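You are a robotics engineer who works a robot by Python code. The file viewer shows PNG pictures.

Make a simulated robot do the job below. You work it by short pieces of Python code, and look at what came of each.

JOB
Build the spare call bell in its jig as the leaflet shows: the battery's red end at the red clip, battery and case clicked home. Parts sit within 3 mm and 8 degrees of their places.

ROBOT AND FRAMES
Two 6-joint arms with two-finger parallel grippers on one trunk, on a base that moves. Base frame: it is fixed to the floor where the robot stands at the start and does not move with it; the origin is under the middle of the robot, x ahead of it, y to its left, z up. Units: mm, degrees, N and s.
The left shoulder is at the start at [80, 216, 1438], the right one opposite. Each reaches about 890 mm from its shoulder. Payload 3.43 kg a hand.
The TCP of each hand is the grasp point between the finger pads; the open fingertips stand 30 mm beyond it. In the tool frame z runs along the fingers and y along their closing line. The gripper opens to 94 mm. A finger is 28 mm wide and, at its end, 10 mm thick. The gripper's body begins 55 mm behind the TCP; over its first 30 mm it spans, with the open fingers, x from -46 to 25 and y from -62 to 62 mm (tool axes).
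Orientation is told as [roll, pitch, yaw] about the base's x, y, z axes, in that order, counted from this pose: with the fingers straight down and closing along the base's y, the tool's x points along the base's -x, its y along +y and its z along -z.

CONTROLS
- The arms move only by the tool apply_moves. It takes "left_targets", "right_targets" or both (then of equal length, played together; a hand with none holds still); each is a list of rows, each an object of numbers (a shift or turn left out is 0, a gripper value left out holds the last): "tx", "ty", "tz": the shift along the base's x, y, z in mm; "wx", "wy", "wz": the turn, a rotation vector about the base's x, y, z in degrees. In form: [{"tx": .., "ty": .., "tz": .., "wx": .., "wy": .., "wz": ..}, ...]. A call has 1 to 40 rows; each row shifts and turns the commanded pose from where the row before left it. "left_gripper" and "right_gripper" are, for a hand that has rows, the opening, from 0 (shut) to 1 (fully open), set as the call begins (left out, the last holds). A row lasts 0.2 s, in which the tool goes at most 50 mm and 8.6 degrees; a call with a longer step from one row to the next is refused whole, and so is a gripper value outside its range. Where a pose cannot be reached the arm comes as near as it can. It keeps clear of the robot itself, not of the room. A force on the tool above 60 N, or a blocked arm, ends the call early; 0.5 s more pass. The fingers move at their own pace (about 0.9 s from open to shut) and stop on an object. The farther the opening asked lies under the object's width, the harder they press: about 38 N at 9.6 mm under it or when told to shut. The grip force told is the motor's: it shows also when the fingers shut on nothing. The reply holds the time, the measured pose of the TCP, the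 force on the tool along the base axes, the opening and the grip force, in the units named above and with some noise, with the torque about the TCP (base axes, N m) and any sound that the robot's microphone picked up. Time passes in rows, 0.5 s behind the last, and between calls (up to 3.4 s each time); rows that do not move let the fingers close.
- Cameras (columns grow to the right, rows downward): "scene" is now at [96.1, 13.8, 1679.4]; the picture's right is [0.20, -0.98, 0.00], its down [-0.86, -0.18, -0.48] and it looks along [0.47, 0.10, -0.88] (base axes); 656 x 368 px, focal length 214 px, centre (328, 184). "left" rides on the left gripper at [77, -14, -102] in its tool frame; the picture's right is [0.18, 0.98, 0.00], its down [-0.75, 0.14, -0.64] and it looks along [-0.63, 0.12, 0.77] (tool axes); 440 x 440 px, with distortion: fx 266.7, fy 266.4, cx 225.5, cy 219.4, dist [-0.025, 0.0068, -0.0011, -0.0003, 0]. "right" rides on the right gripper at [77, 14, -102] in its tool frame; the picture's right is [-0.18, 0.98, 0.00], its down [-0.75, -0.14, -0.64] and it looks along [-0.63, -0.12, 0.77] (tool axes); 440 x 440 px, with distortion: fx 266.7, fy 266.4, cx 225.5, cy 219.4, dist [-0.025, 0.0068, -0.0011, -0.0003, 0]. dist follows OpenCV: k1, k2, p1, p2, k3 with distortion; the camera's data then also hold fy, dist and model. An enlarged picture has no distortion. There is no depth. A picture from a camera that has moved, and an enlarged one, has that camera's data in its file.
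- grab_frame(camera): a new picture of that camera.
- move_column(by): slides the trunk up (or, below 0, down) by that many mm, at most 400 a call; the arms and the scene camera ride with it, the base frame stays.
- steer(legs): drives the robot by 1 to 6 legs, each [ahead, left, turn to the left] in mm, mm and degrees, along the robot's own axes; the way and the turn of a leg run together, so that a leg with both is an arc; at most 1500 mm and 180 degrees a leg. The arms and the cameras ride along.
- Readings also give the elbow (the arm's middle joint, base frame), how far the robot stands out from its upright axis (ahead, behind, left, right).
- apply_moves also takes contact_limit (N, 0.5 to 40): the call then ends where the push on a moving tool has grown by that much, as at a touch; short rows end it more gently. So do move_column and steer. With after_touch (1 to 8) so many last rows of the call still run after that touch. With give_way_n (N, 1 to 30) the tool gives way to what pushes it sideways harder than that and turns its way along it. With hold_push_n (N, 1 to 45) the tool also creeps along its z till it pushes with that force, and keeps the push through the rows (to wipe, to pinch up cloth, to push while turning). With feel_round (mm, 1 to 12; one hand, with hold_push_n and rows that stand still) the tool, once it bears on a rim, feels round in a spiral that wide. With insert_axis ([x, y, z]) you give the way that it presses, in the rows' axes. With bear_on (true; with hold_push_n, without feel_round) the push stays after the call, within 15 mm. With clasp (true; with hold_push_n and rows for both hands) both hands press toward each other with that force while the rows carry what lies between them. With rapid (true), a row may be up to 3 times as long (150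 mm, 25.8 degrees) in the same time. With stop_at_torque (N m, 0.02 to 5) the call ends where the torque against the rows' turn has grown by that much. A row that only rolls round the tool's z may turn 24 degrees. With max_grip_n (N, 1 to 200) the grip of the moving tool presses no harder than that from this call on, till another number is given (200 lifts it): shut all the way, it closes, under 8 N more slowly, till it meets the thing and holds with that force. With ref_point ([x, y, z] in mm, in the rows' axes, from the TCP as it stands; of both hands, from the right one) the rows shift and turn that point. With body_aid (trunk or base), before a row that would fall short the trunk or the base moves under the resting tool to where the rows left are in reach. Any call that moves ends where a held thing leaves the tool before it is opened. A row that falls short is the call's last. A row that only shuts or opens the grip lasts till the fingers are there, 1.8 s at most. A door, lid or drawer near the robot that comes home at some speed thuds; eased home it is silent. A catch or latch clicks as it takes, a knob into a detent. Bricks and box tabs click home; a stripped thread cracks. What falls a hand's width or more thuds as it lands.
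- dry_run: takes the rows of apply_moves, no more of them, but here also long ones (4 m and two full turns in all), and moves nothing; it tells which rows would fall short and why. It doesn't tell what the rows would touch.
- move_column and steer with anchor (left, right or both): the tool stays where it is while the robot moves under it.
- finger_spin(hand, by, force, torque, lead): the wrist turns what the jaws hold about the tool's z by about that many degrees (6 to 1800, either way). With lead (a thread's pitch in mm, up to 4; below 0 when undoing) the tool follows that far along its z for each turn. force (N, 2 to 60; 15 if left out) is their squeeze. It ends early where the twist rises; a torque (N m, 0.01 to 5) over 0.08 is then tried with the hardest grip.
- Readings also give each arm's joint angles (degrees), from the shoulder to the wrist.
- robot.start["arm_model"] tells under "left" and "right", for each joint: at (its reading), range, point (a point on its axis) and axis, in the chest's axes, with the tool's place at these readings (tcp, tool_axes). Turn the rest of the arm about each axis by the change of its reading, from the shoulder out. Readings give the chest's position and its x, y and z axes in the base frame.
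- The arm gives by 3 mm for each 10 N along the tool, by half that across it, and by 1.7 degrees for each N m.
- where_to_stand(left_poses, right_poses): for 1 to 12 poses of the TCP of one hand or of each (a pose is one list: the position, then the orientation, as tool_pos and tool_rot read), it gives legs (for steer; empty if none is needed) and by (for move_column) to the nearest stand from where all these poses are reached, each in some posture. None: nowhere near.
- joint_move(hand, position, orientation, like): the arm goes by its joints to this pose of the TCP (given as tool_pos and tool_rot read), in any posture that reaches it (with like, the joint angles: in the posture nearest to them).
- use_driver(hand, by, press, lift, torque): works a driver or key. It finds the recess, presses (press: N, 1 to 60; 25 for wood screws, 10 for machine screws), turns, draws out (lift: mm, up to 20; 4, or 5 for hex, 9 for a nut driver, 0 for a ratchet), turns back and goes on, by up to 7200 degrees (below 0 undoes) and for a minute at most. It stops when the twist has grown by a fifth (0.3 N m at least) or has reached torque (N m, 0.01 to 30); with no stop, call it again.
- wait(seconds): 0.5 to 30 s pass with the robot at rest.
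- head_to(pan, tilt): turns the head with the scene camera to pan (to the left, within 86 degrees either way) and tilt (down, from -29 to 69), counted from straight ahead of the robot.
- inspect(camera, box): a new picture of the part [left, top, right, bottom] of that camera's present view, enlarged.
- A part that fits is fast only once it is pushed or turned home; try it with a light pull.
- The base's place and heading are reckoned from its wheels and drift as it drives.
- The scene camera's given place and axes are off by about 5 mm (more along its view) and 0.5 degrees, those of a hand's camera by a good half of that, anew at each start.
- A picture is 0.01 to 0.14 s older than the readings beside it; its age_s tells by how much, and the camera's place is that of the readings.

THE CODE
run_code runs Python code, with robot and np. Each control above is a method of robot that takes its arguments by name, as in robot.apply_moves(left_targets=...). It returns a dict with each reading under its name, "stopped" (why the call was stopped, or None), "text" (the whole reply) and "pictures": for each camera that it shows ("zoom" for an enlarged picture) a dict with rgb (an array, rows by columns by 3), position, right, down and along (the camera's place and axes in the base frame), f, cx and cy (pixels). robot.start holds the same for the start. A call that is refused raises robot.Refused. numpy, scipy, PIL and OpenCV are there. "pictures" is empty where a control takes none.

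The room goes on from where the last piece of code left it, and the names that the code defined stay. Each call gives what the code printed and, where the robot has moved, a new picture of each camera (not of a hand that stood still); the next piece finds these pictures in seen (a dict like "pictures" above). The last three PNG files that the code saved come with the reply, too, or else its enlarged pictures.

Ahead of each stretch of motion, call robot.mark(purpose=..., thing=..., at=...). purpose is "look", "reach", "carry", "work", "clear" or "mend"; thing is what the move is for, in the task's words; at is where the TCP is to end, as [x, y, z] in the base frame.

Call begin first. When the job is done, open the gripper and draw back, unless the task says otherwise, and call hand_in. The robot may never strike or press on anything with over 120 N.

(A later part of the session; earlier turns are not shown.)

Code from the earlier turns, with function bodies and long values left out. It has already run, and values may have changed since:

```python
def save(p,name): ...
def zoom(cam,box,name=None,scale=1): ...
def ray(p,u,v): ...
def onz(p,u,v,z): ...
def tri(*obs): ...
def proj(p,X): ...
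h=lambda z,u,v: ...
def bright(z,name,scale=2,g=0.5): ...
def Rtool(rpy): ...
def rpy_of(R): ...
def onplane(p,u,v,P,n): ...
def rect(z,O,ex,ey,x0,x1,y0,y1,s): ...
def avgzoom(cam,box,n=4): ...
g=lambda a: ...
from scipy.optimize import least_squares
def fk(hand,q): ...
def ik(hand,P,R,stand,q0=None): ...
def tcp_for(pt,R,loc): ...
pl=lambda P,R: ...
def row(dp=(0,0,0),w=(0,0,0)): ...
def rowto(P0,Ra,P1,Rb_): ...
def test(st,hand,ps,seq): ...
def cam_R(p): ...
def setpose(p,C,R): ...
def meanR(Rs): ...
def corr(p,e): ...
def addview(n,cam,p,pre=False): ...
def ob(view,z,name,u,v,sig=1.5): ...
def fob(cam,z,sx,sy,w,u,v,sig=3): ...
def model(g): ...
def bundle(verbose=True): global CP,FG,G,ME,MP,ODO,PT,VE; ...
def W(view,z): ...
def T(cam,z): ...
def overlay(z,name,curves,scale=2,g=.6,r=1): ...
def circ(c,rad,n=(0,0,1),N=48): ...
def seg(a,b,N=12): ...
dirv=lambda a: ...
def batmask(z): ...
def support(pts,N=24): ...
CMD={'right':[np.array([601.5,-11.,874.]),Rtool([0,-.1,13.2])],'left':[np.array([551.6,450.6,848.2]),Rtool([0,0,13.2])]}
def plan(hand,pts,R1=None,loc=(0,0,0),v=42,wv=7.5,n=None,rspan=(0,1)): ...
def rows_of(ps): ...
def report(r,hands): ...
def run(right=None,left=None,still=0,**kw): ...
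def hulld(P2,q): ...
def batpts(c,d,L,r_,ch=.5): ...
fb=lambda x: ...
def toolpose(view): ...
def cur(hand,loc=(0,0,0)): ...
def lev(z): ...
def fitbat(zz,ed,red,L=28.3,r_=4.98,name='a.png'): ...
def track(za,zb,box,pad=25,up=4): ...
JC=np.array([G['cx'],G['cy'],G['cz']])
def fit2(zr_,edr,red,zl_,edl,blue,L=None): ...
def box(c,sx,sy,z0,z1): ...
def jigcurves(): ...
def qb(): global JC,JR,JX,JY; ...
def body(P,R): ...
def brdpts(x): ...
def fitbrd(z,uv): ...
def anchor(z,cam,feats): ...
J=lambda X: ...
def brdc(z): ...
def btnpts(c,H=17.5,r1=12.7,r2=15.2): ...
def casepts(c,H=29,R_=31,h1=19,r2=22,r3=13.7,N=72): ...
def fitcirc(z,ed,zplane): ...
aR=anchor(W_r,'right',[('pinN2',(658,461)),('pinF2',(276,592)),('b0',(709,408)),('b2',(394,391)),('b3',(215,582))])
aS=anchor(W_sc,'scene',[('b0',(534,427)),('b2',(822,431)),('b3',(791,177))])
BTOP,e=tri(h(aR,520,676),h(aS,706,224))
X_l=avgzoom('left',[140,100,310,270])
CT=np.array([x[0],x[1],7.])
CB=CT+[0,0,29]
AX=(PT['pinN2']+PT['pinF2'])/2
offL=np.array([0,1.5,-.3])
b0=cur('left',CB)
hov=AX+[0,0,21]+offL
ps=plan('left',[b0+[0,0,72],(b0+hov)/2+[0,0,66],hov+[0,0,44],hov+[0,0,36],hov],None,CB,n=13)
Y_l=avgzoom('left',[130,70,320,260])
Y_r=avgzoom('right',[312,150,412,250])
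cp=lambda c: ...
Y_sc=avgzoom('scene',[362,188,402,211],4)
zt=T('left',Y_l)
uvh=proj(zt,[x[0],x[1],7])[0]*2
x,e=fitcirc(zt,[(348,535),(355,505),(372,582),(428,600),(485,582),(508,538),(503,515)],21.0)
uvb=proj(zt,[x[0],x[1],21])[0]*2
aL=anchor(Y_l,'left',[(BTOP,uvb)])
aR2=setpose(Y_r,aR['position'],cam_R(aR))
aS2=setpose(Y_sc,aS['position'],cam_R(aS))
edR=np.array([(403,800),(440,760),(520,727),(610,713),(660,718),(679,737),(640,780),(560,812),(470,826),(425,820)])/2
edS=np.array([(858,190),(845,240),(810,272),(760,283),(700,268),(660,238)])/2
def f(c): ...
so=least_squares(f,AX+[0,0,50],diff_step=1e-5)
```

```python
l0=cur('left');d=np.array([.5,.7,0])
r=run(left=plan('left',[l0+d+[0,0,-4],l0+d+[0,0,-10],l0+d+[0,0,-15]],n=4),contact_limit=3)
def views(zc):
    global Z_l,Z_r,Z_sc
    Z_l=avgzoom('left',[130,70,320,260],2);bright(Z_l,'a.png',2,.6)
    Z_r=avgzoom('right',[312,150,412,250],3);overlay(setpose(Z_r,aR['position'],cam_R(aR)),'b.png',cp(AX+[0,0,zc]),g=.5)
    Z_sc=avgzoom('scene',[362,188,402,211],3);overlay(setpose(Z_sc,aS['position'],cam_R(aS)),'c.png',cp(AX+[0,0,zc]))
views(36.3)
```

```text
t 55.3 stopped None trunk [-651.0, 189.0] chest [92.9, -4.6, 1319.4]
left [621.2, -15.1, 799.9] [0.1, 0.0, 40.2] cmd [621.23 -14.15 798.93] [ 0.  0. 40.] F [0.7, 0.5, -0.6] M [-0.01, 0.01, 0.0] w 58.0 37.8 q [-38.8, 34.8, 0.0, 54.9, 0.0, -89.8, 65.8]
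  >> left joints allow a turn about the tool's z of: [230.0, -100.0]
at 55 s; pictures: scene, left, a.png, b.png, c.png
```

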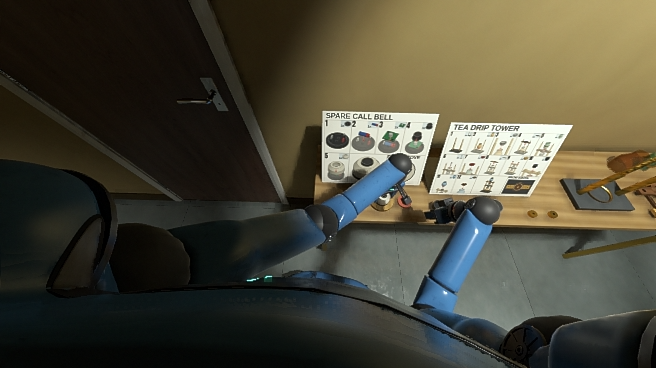

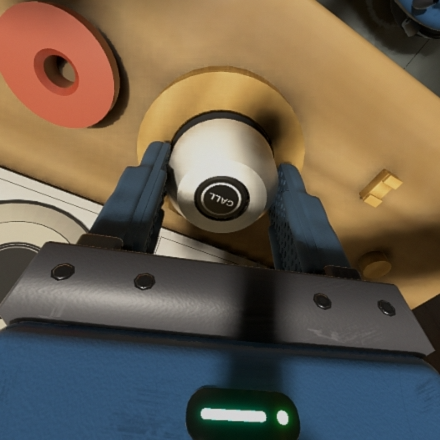

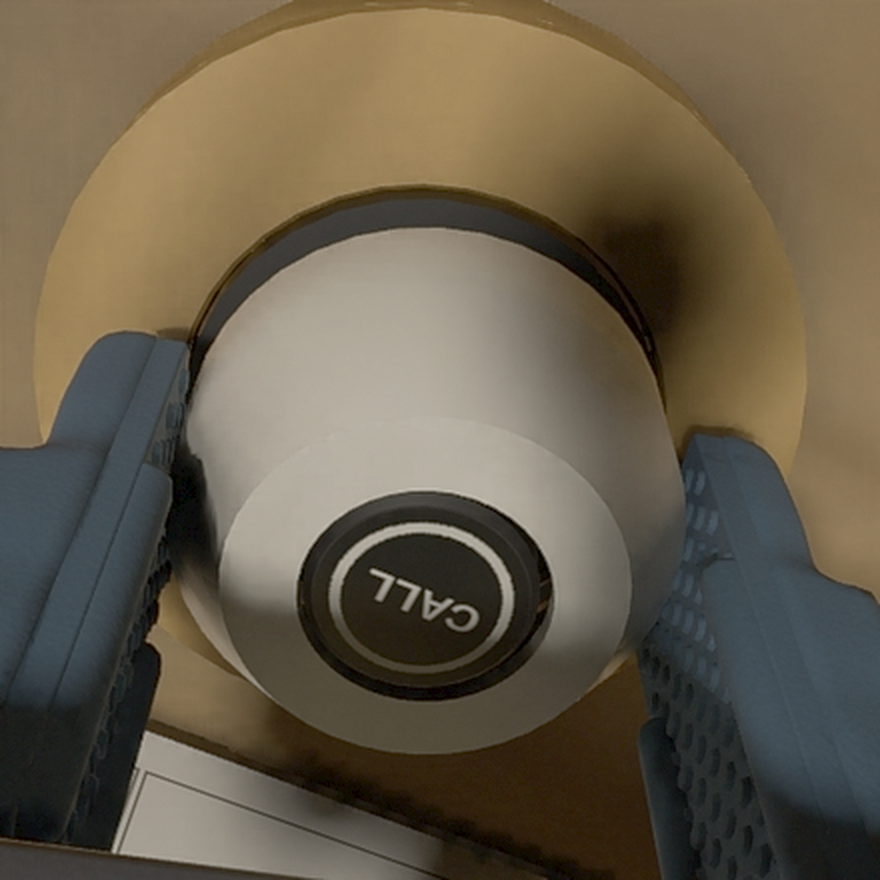

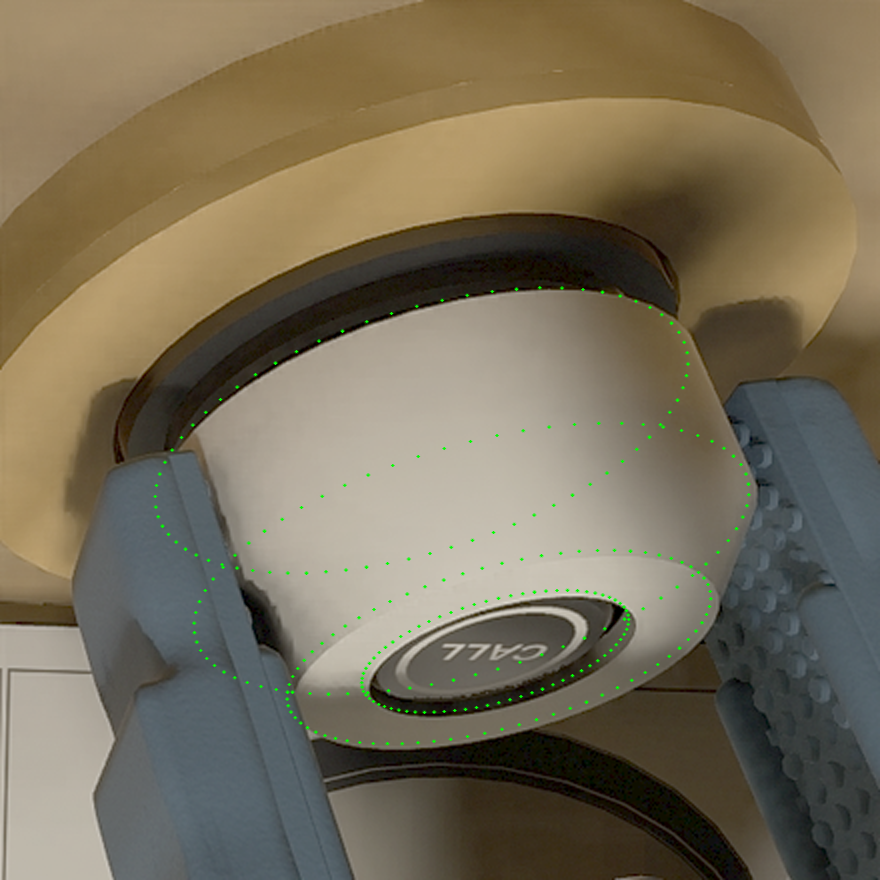

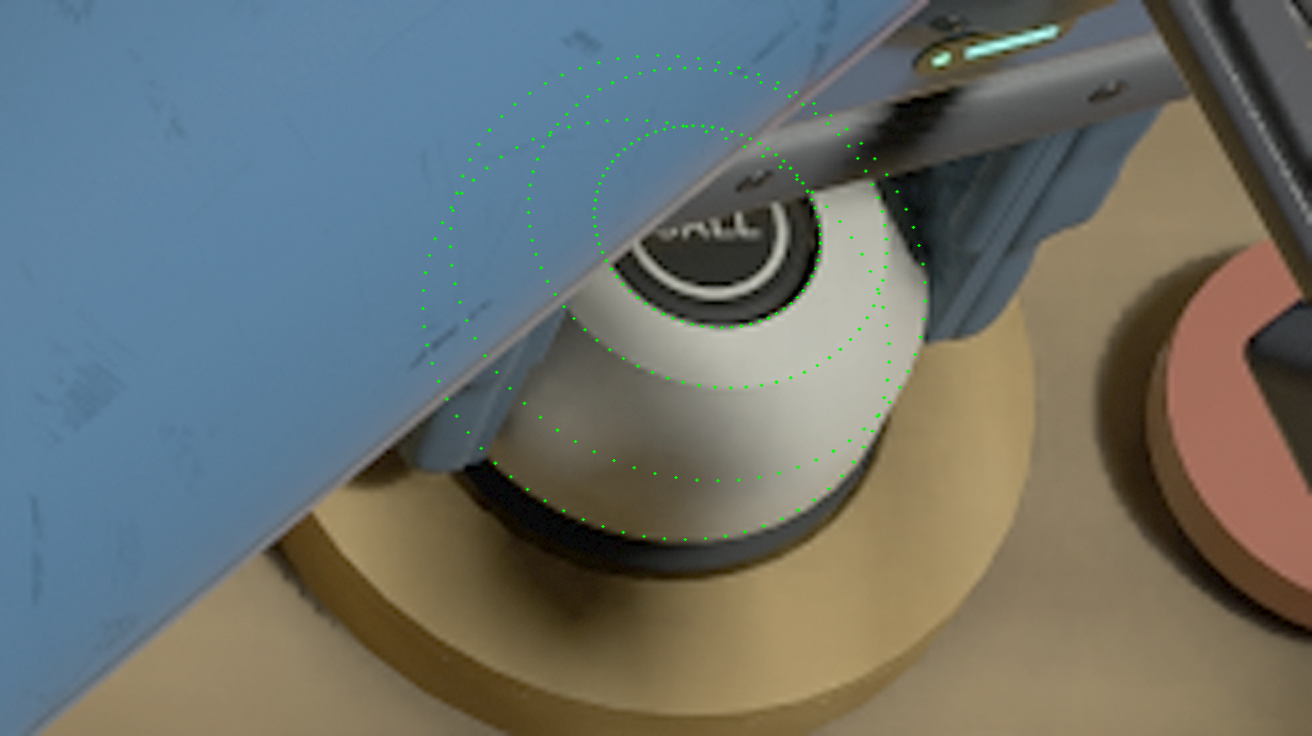

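```python
l0=cur('left');Rl3=CMD['left'][1]
robot.mark(purpose='work',thing='case',at=[float(x) for x in l0-[0,0,7.5]])
ps=[(l0+[0,0,-dz],Rl3) for dz in (0,2.5,5,7,9,11,12.5,14)]
r=run(left=ps,contact_limit=30)
views(29)
```

```text
t 57.0 stopped None trunk [-651.0, 189.0] chest [91.0, -4.6, 1320.8]
left [622.4, -15.9, 791.9] [0.1, 0.0, 40.3] cmd [621.23 -14.15 784.93] [ 0.  0. 40.] F [-2.2, 2.5, 11.8] M [0.07, 0.14, -0.02] w 58.0 37.6 q [-38.8, 35.7, 0.0, 51.7, 0.0, -87.6, 65.8]
  >> left joints allow a turn about the tool's z of: [230.0, -100.0]
  >> heard: snap
at 57 s; pictures: scene, left, a.png, b.png, c.png
```

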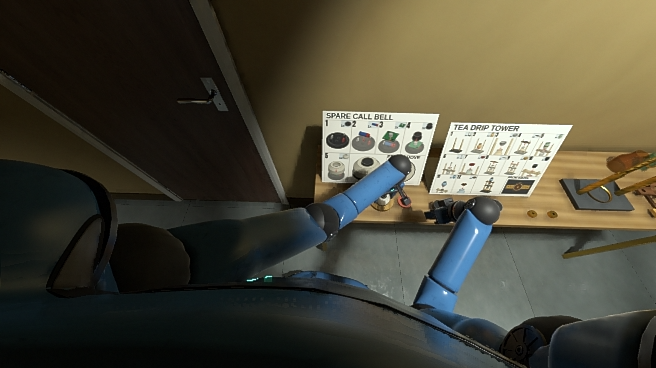

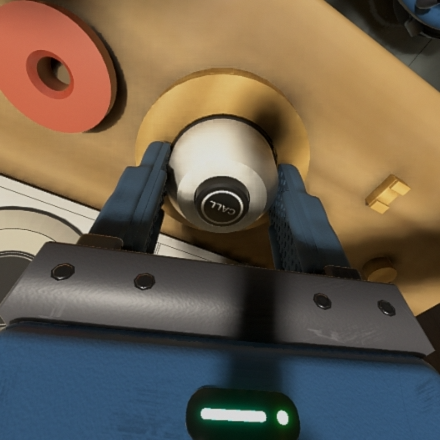

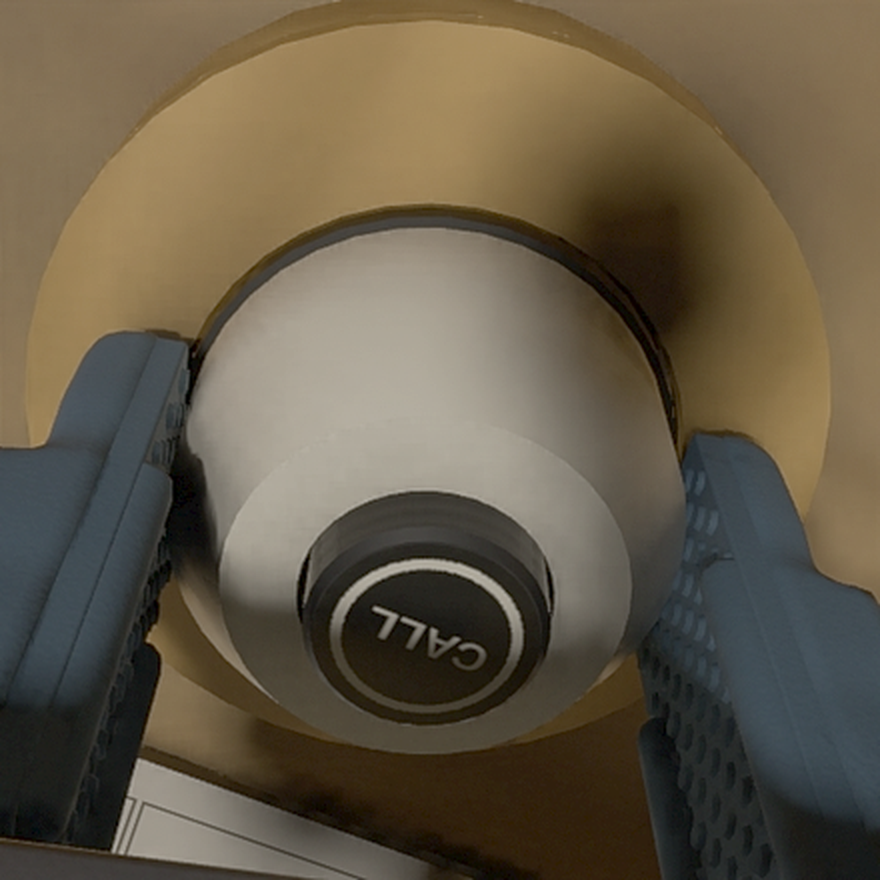

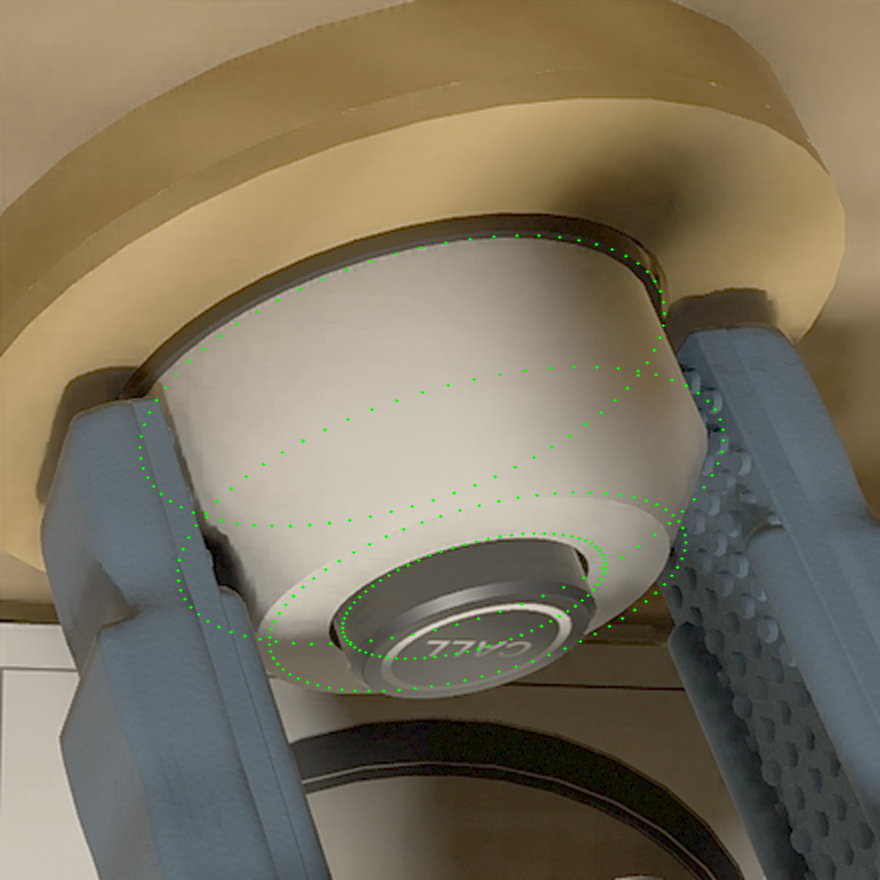

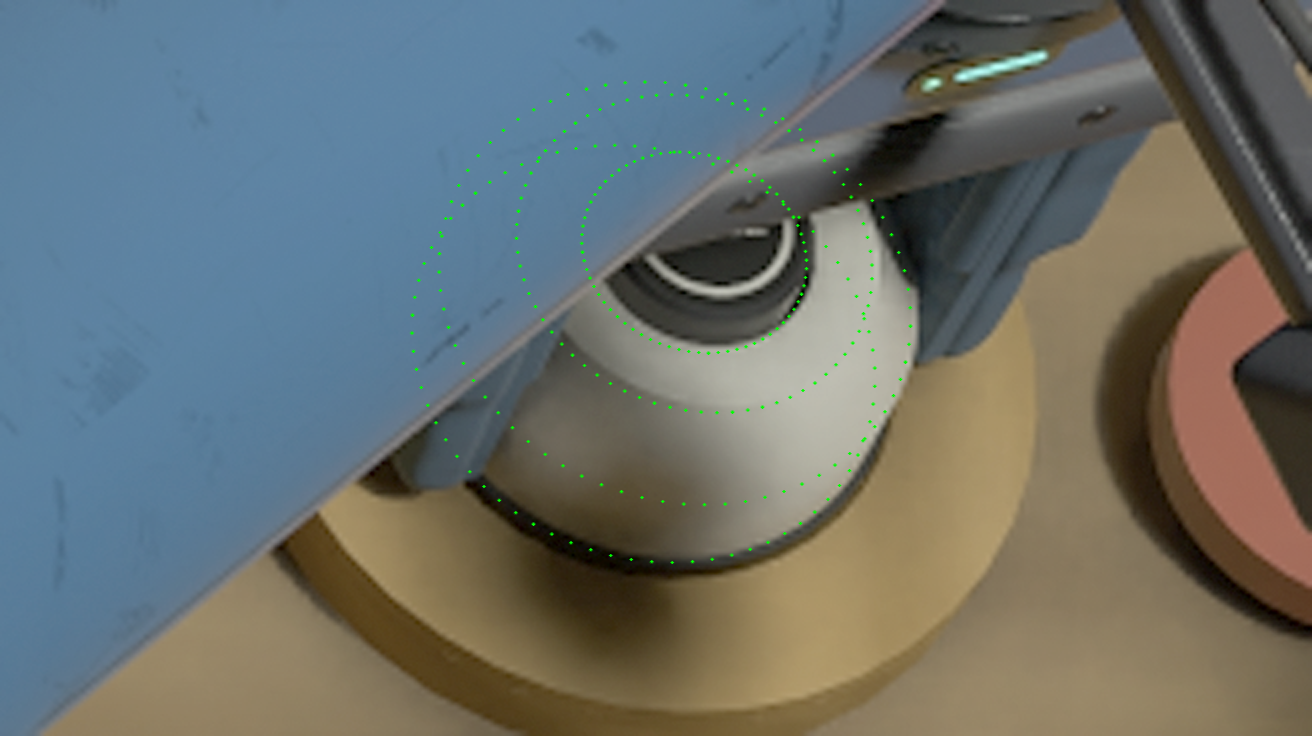

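```python
l0=cur('left')
r=run(left=[(l0+[0,0,dz],Rl3) for dz in (0,3.5,6.5,8.5)],still=2)
a=avgzoom('right',[320,140,394,214],4);bright(a,'a.png')
b=avgzoom('left',[180,80,260,160],4);bright(b,'b.png')
Z2=avgzoom('left',[130,70,320,260],2);bright(Z2,'c.png',2,.6)
print(track(Z_l,Z2,(170,285,255,350),10))
```

```text
t 58.0 stopped None trunk [-651.0, 189.0] chest [93.8, -3.0, 1319.5]
left [622.3, -17.0, 793.9] [0.2, -0.1, 40.2] cmd [621.23 -14.15 793.43] [ 0.  0. 40.] F [0.6, 2.0, -0.3] M [0.05, -0.08, 0.0] w 58.0 37.9 q [-38.9, 35.2, 0.0, 53.2, -0.1, -88.5, 65.9]
  >> left_mean force: [0.68, 1.58, -0.85]
  >> right_mean force: [-0.44, -0.18, -0.22]
  >> left joints allow a turn about the tool's z of: [230.0, -100.0]
(array([ 0.  , -0.25]), 0.998237133026123)
at 58 s; pictures: scene, a.png, b.png, c.png
```

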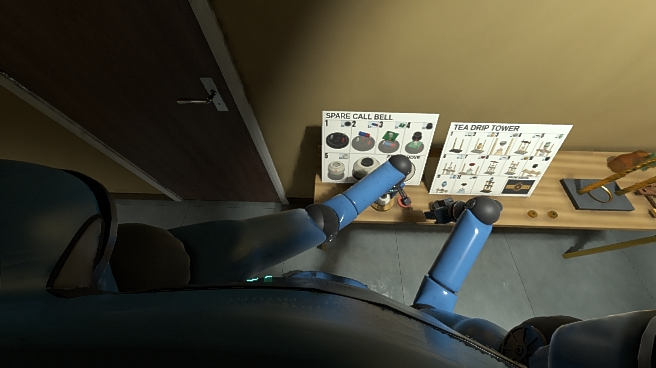

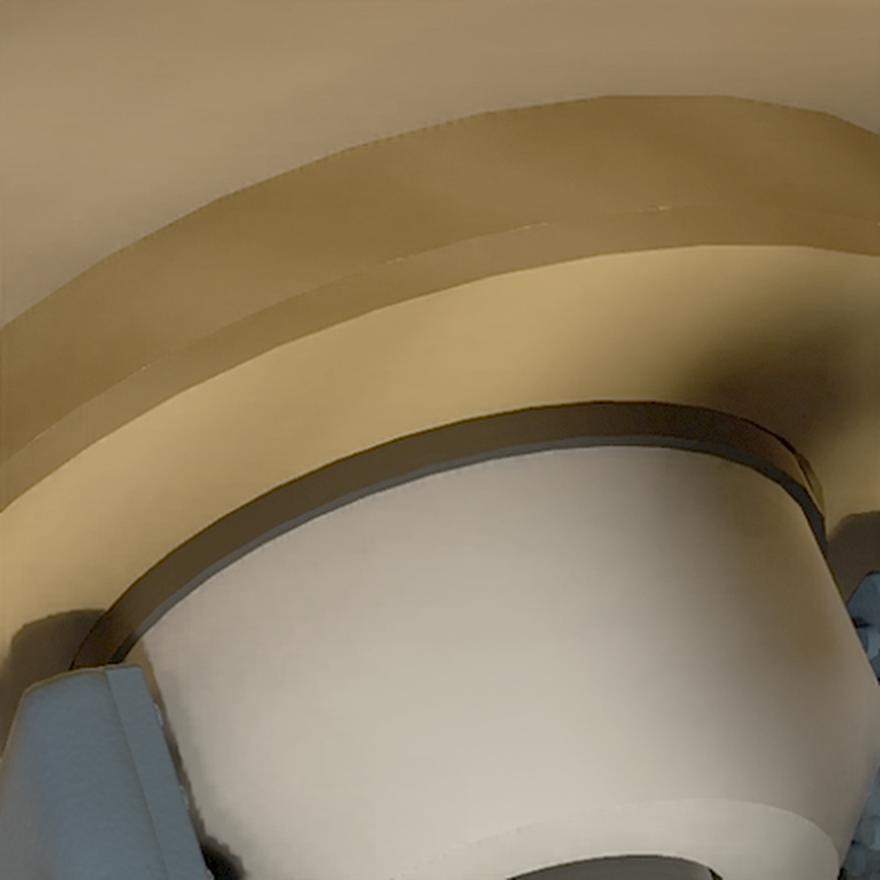

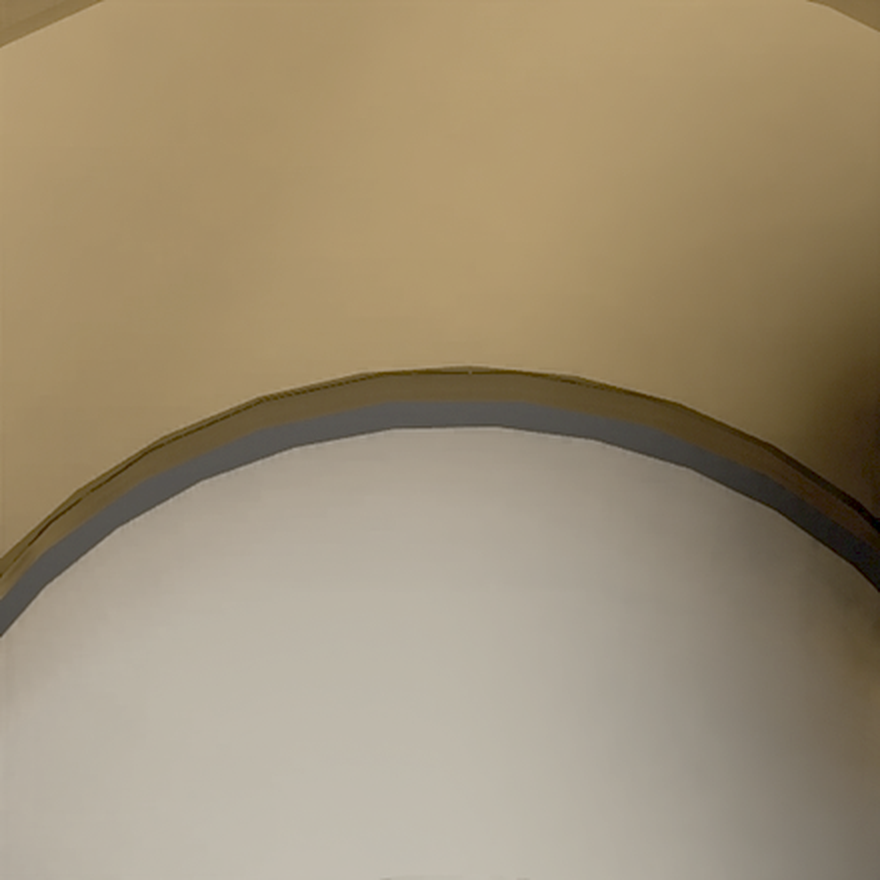

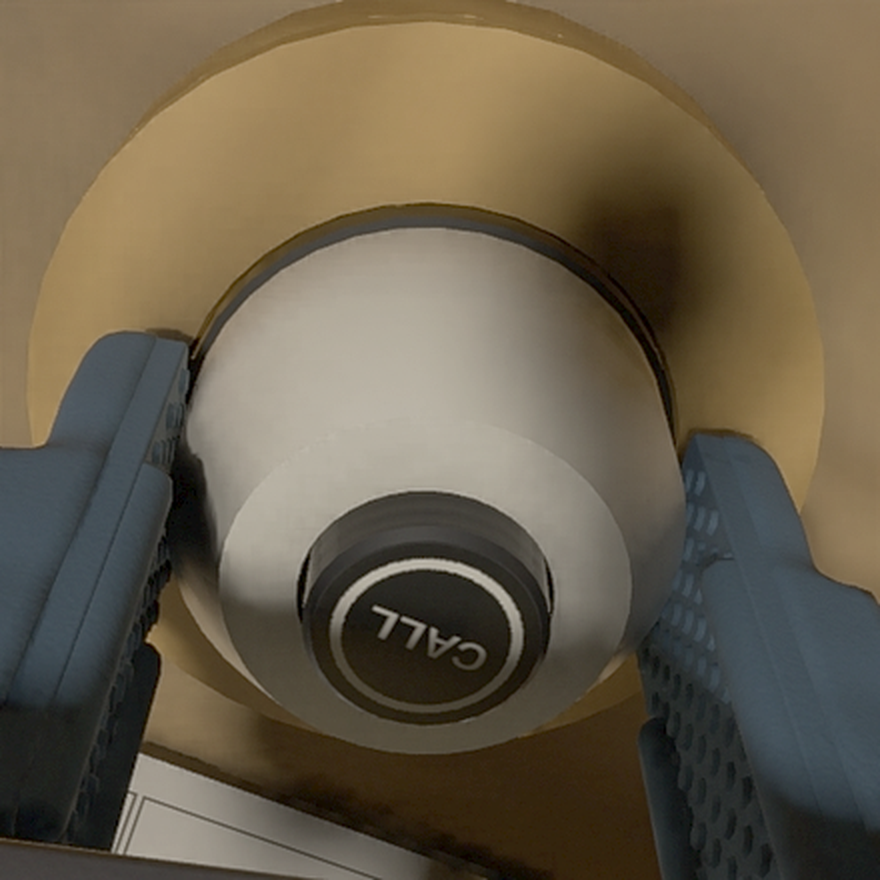

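```python
l0=cur('left')
r=run(left=[(l0+[0,0,-dz],Rl3) for dz in (0,1.3,2.3)])
end=np.array([530,170,865.])
robot.mark(purpose='clear',thing='case',at=[float(x) for x in end])
r=run(left=[CMD['left'],CMD['left']],left_gripper=0.9)
l0=cur('left')
ps=plan('left',[l0+[0,0,55],l0+[0,0,75],end+[0,0,0],end],None,n=11)
for P,R in ps: print(P.round())
r=run(left=ps)
E_r=avgzoom('right',[312,145,412,245],3);bright(E_r,'a.png',2,.6)
E_sc=avgzoom('scene',[362,188,402,211],3);bright(E_sc,'b.png',2,.7)
E_all=avgzoom('scene',[305,175,445,230],3);bright(E_all,'c.png',2,.7)
```

```text
t 58.7 stopped None trunk [-651.0, 189.0] chest [93.6, -3.2, 1319.6]
left [621.5, -16.1, 793.0] [0.1, 0.0, 40.1] cmd [621.23 -14.15 791.13] [ 0.  0. 40.] F [0.4, 0.8, 0.9] M [0.02, -0.02, -0.01] w 58.0 38.0 q [-38.9, 35.3, 0.0, 52.7, 0.0, -88.1, 65.8]
  >> left joints allow a turn about the tool's z of: [230.0, -100.0]
t 59.7 stopped None trunk [-651.0, 189.0] chest [93.6, -3.2, 1319.6]
left [621.7, -16.1, 792.7] [0.1, 0.0, 40.1] cmd [621.23 -14.15 791.13] [ 0.  0. 40.] F [0.4, 0.2, 0.2] M [0.02, 0.03, 0.03] w 84.2 0.1 q [-38.8, 35.3, 0.0, 52.6, 0.0, -88.0, 65.8]
  >> left_mean force: [-0.24, 0.19, 0.23]
  >> right_mean force: [0.14, -0.01, -0.17]
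  >> left joints allow a turn about the tool's z of: [230.0, -100.0]
[621. -14. 791.]
[621. -14. 801.]
[621. -13. 815.]
[618.  -8. 829.]
[612.   5. 842.]
[600.  28. 852.]
[584.  61. 859.]
[565.  98. 863.]
[549. 133. 864.]
[537. 156. 865.]
[531. 168. 865.]
[530. 170. 865.]
t 62.4 stopped None trunk [-651.0, 189.0] chest [93.6, -3.2, 1319.6]
left [530.5, 169.4, 865.9] [0.1, 0.1, 40.3] cmd [530. 170. 865.] [ 0.  0. 40.] F [0.2, -0.2, 0.4] M [0.01, -0.04, 0.02] w 84.2 0.1 q [-20.9, 11.5, 0.0, 103.1, 0.0, -114.8, 47.8]
  >> left joints allow a turn about the tool's z of: [220.0, -120.0]
at 62 s; pictures: scene, left, a.png, b.png, c.png
```

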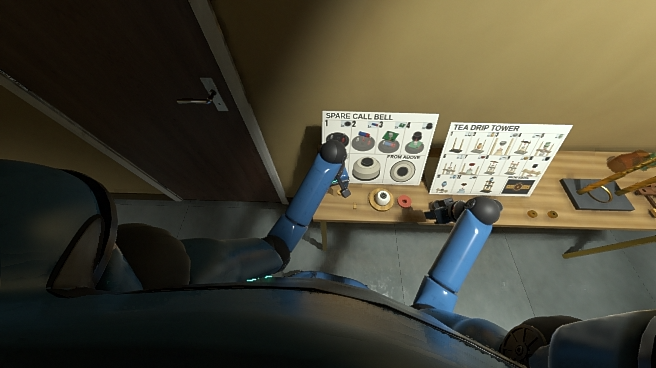

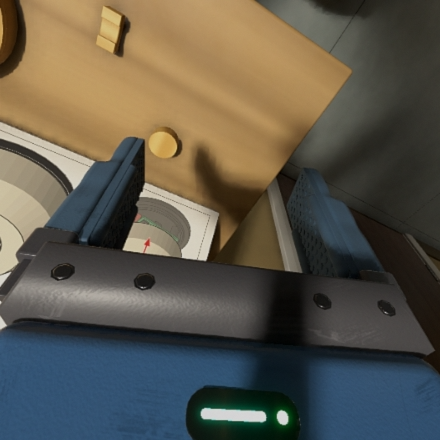

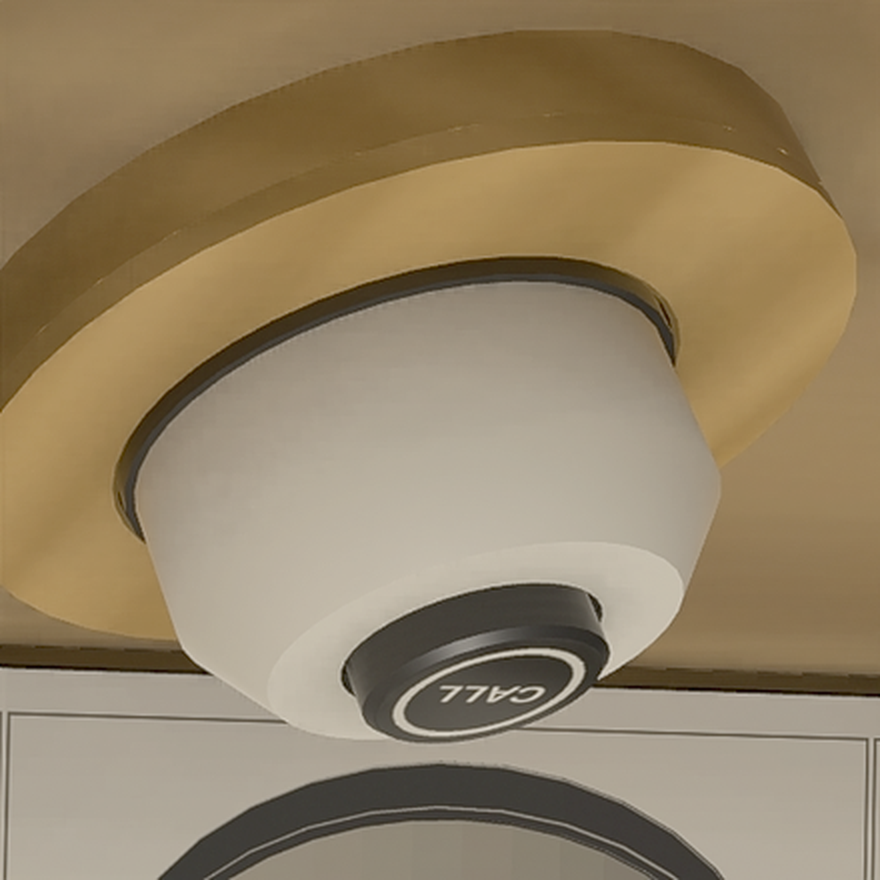

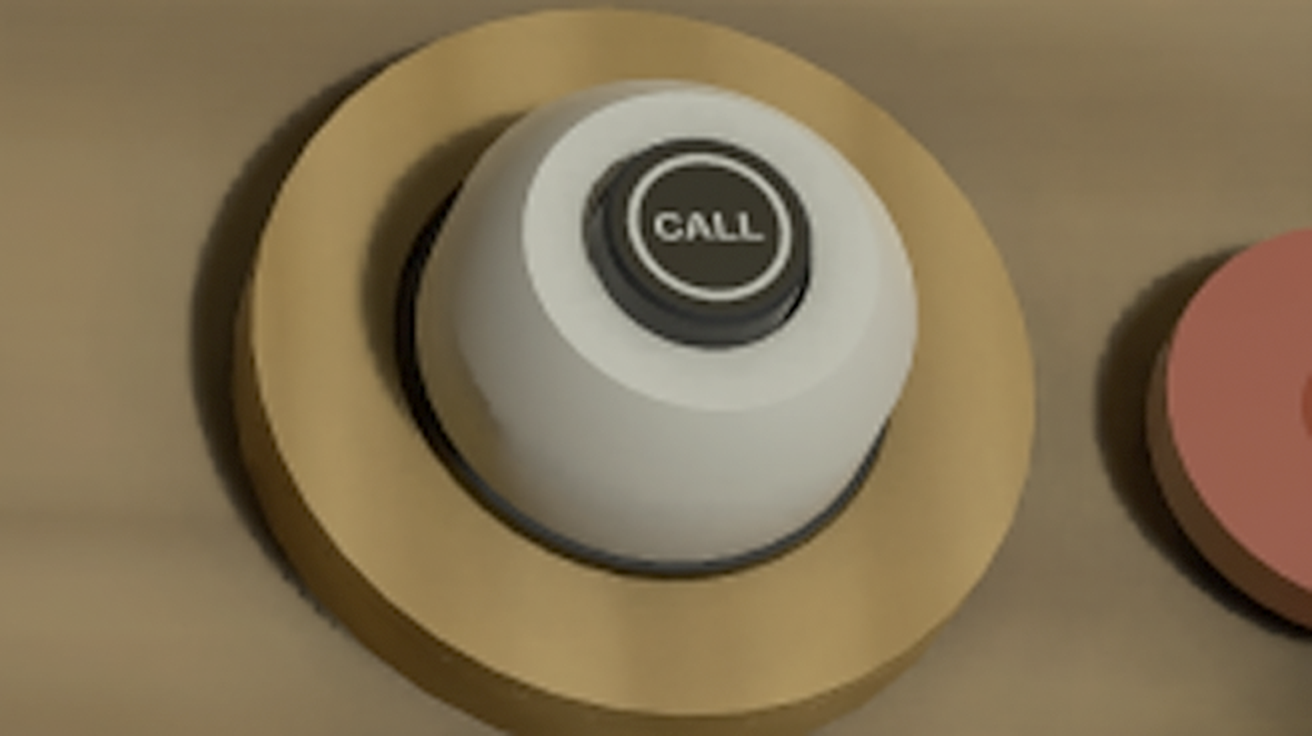

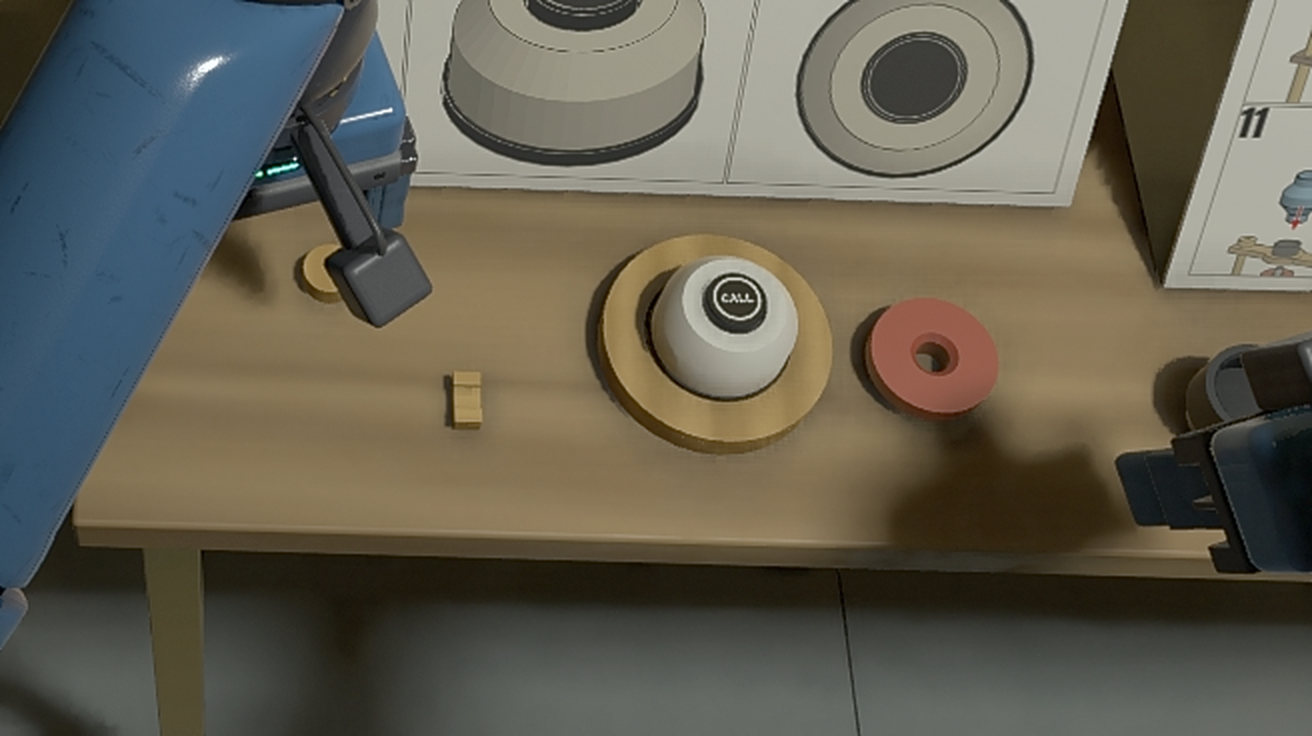

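Request:
hand_in()

```text
Handed in.
```

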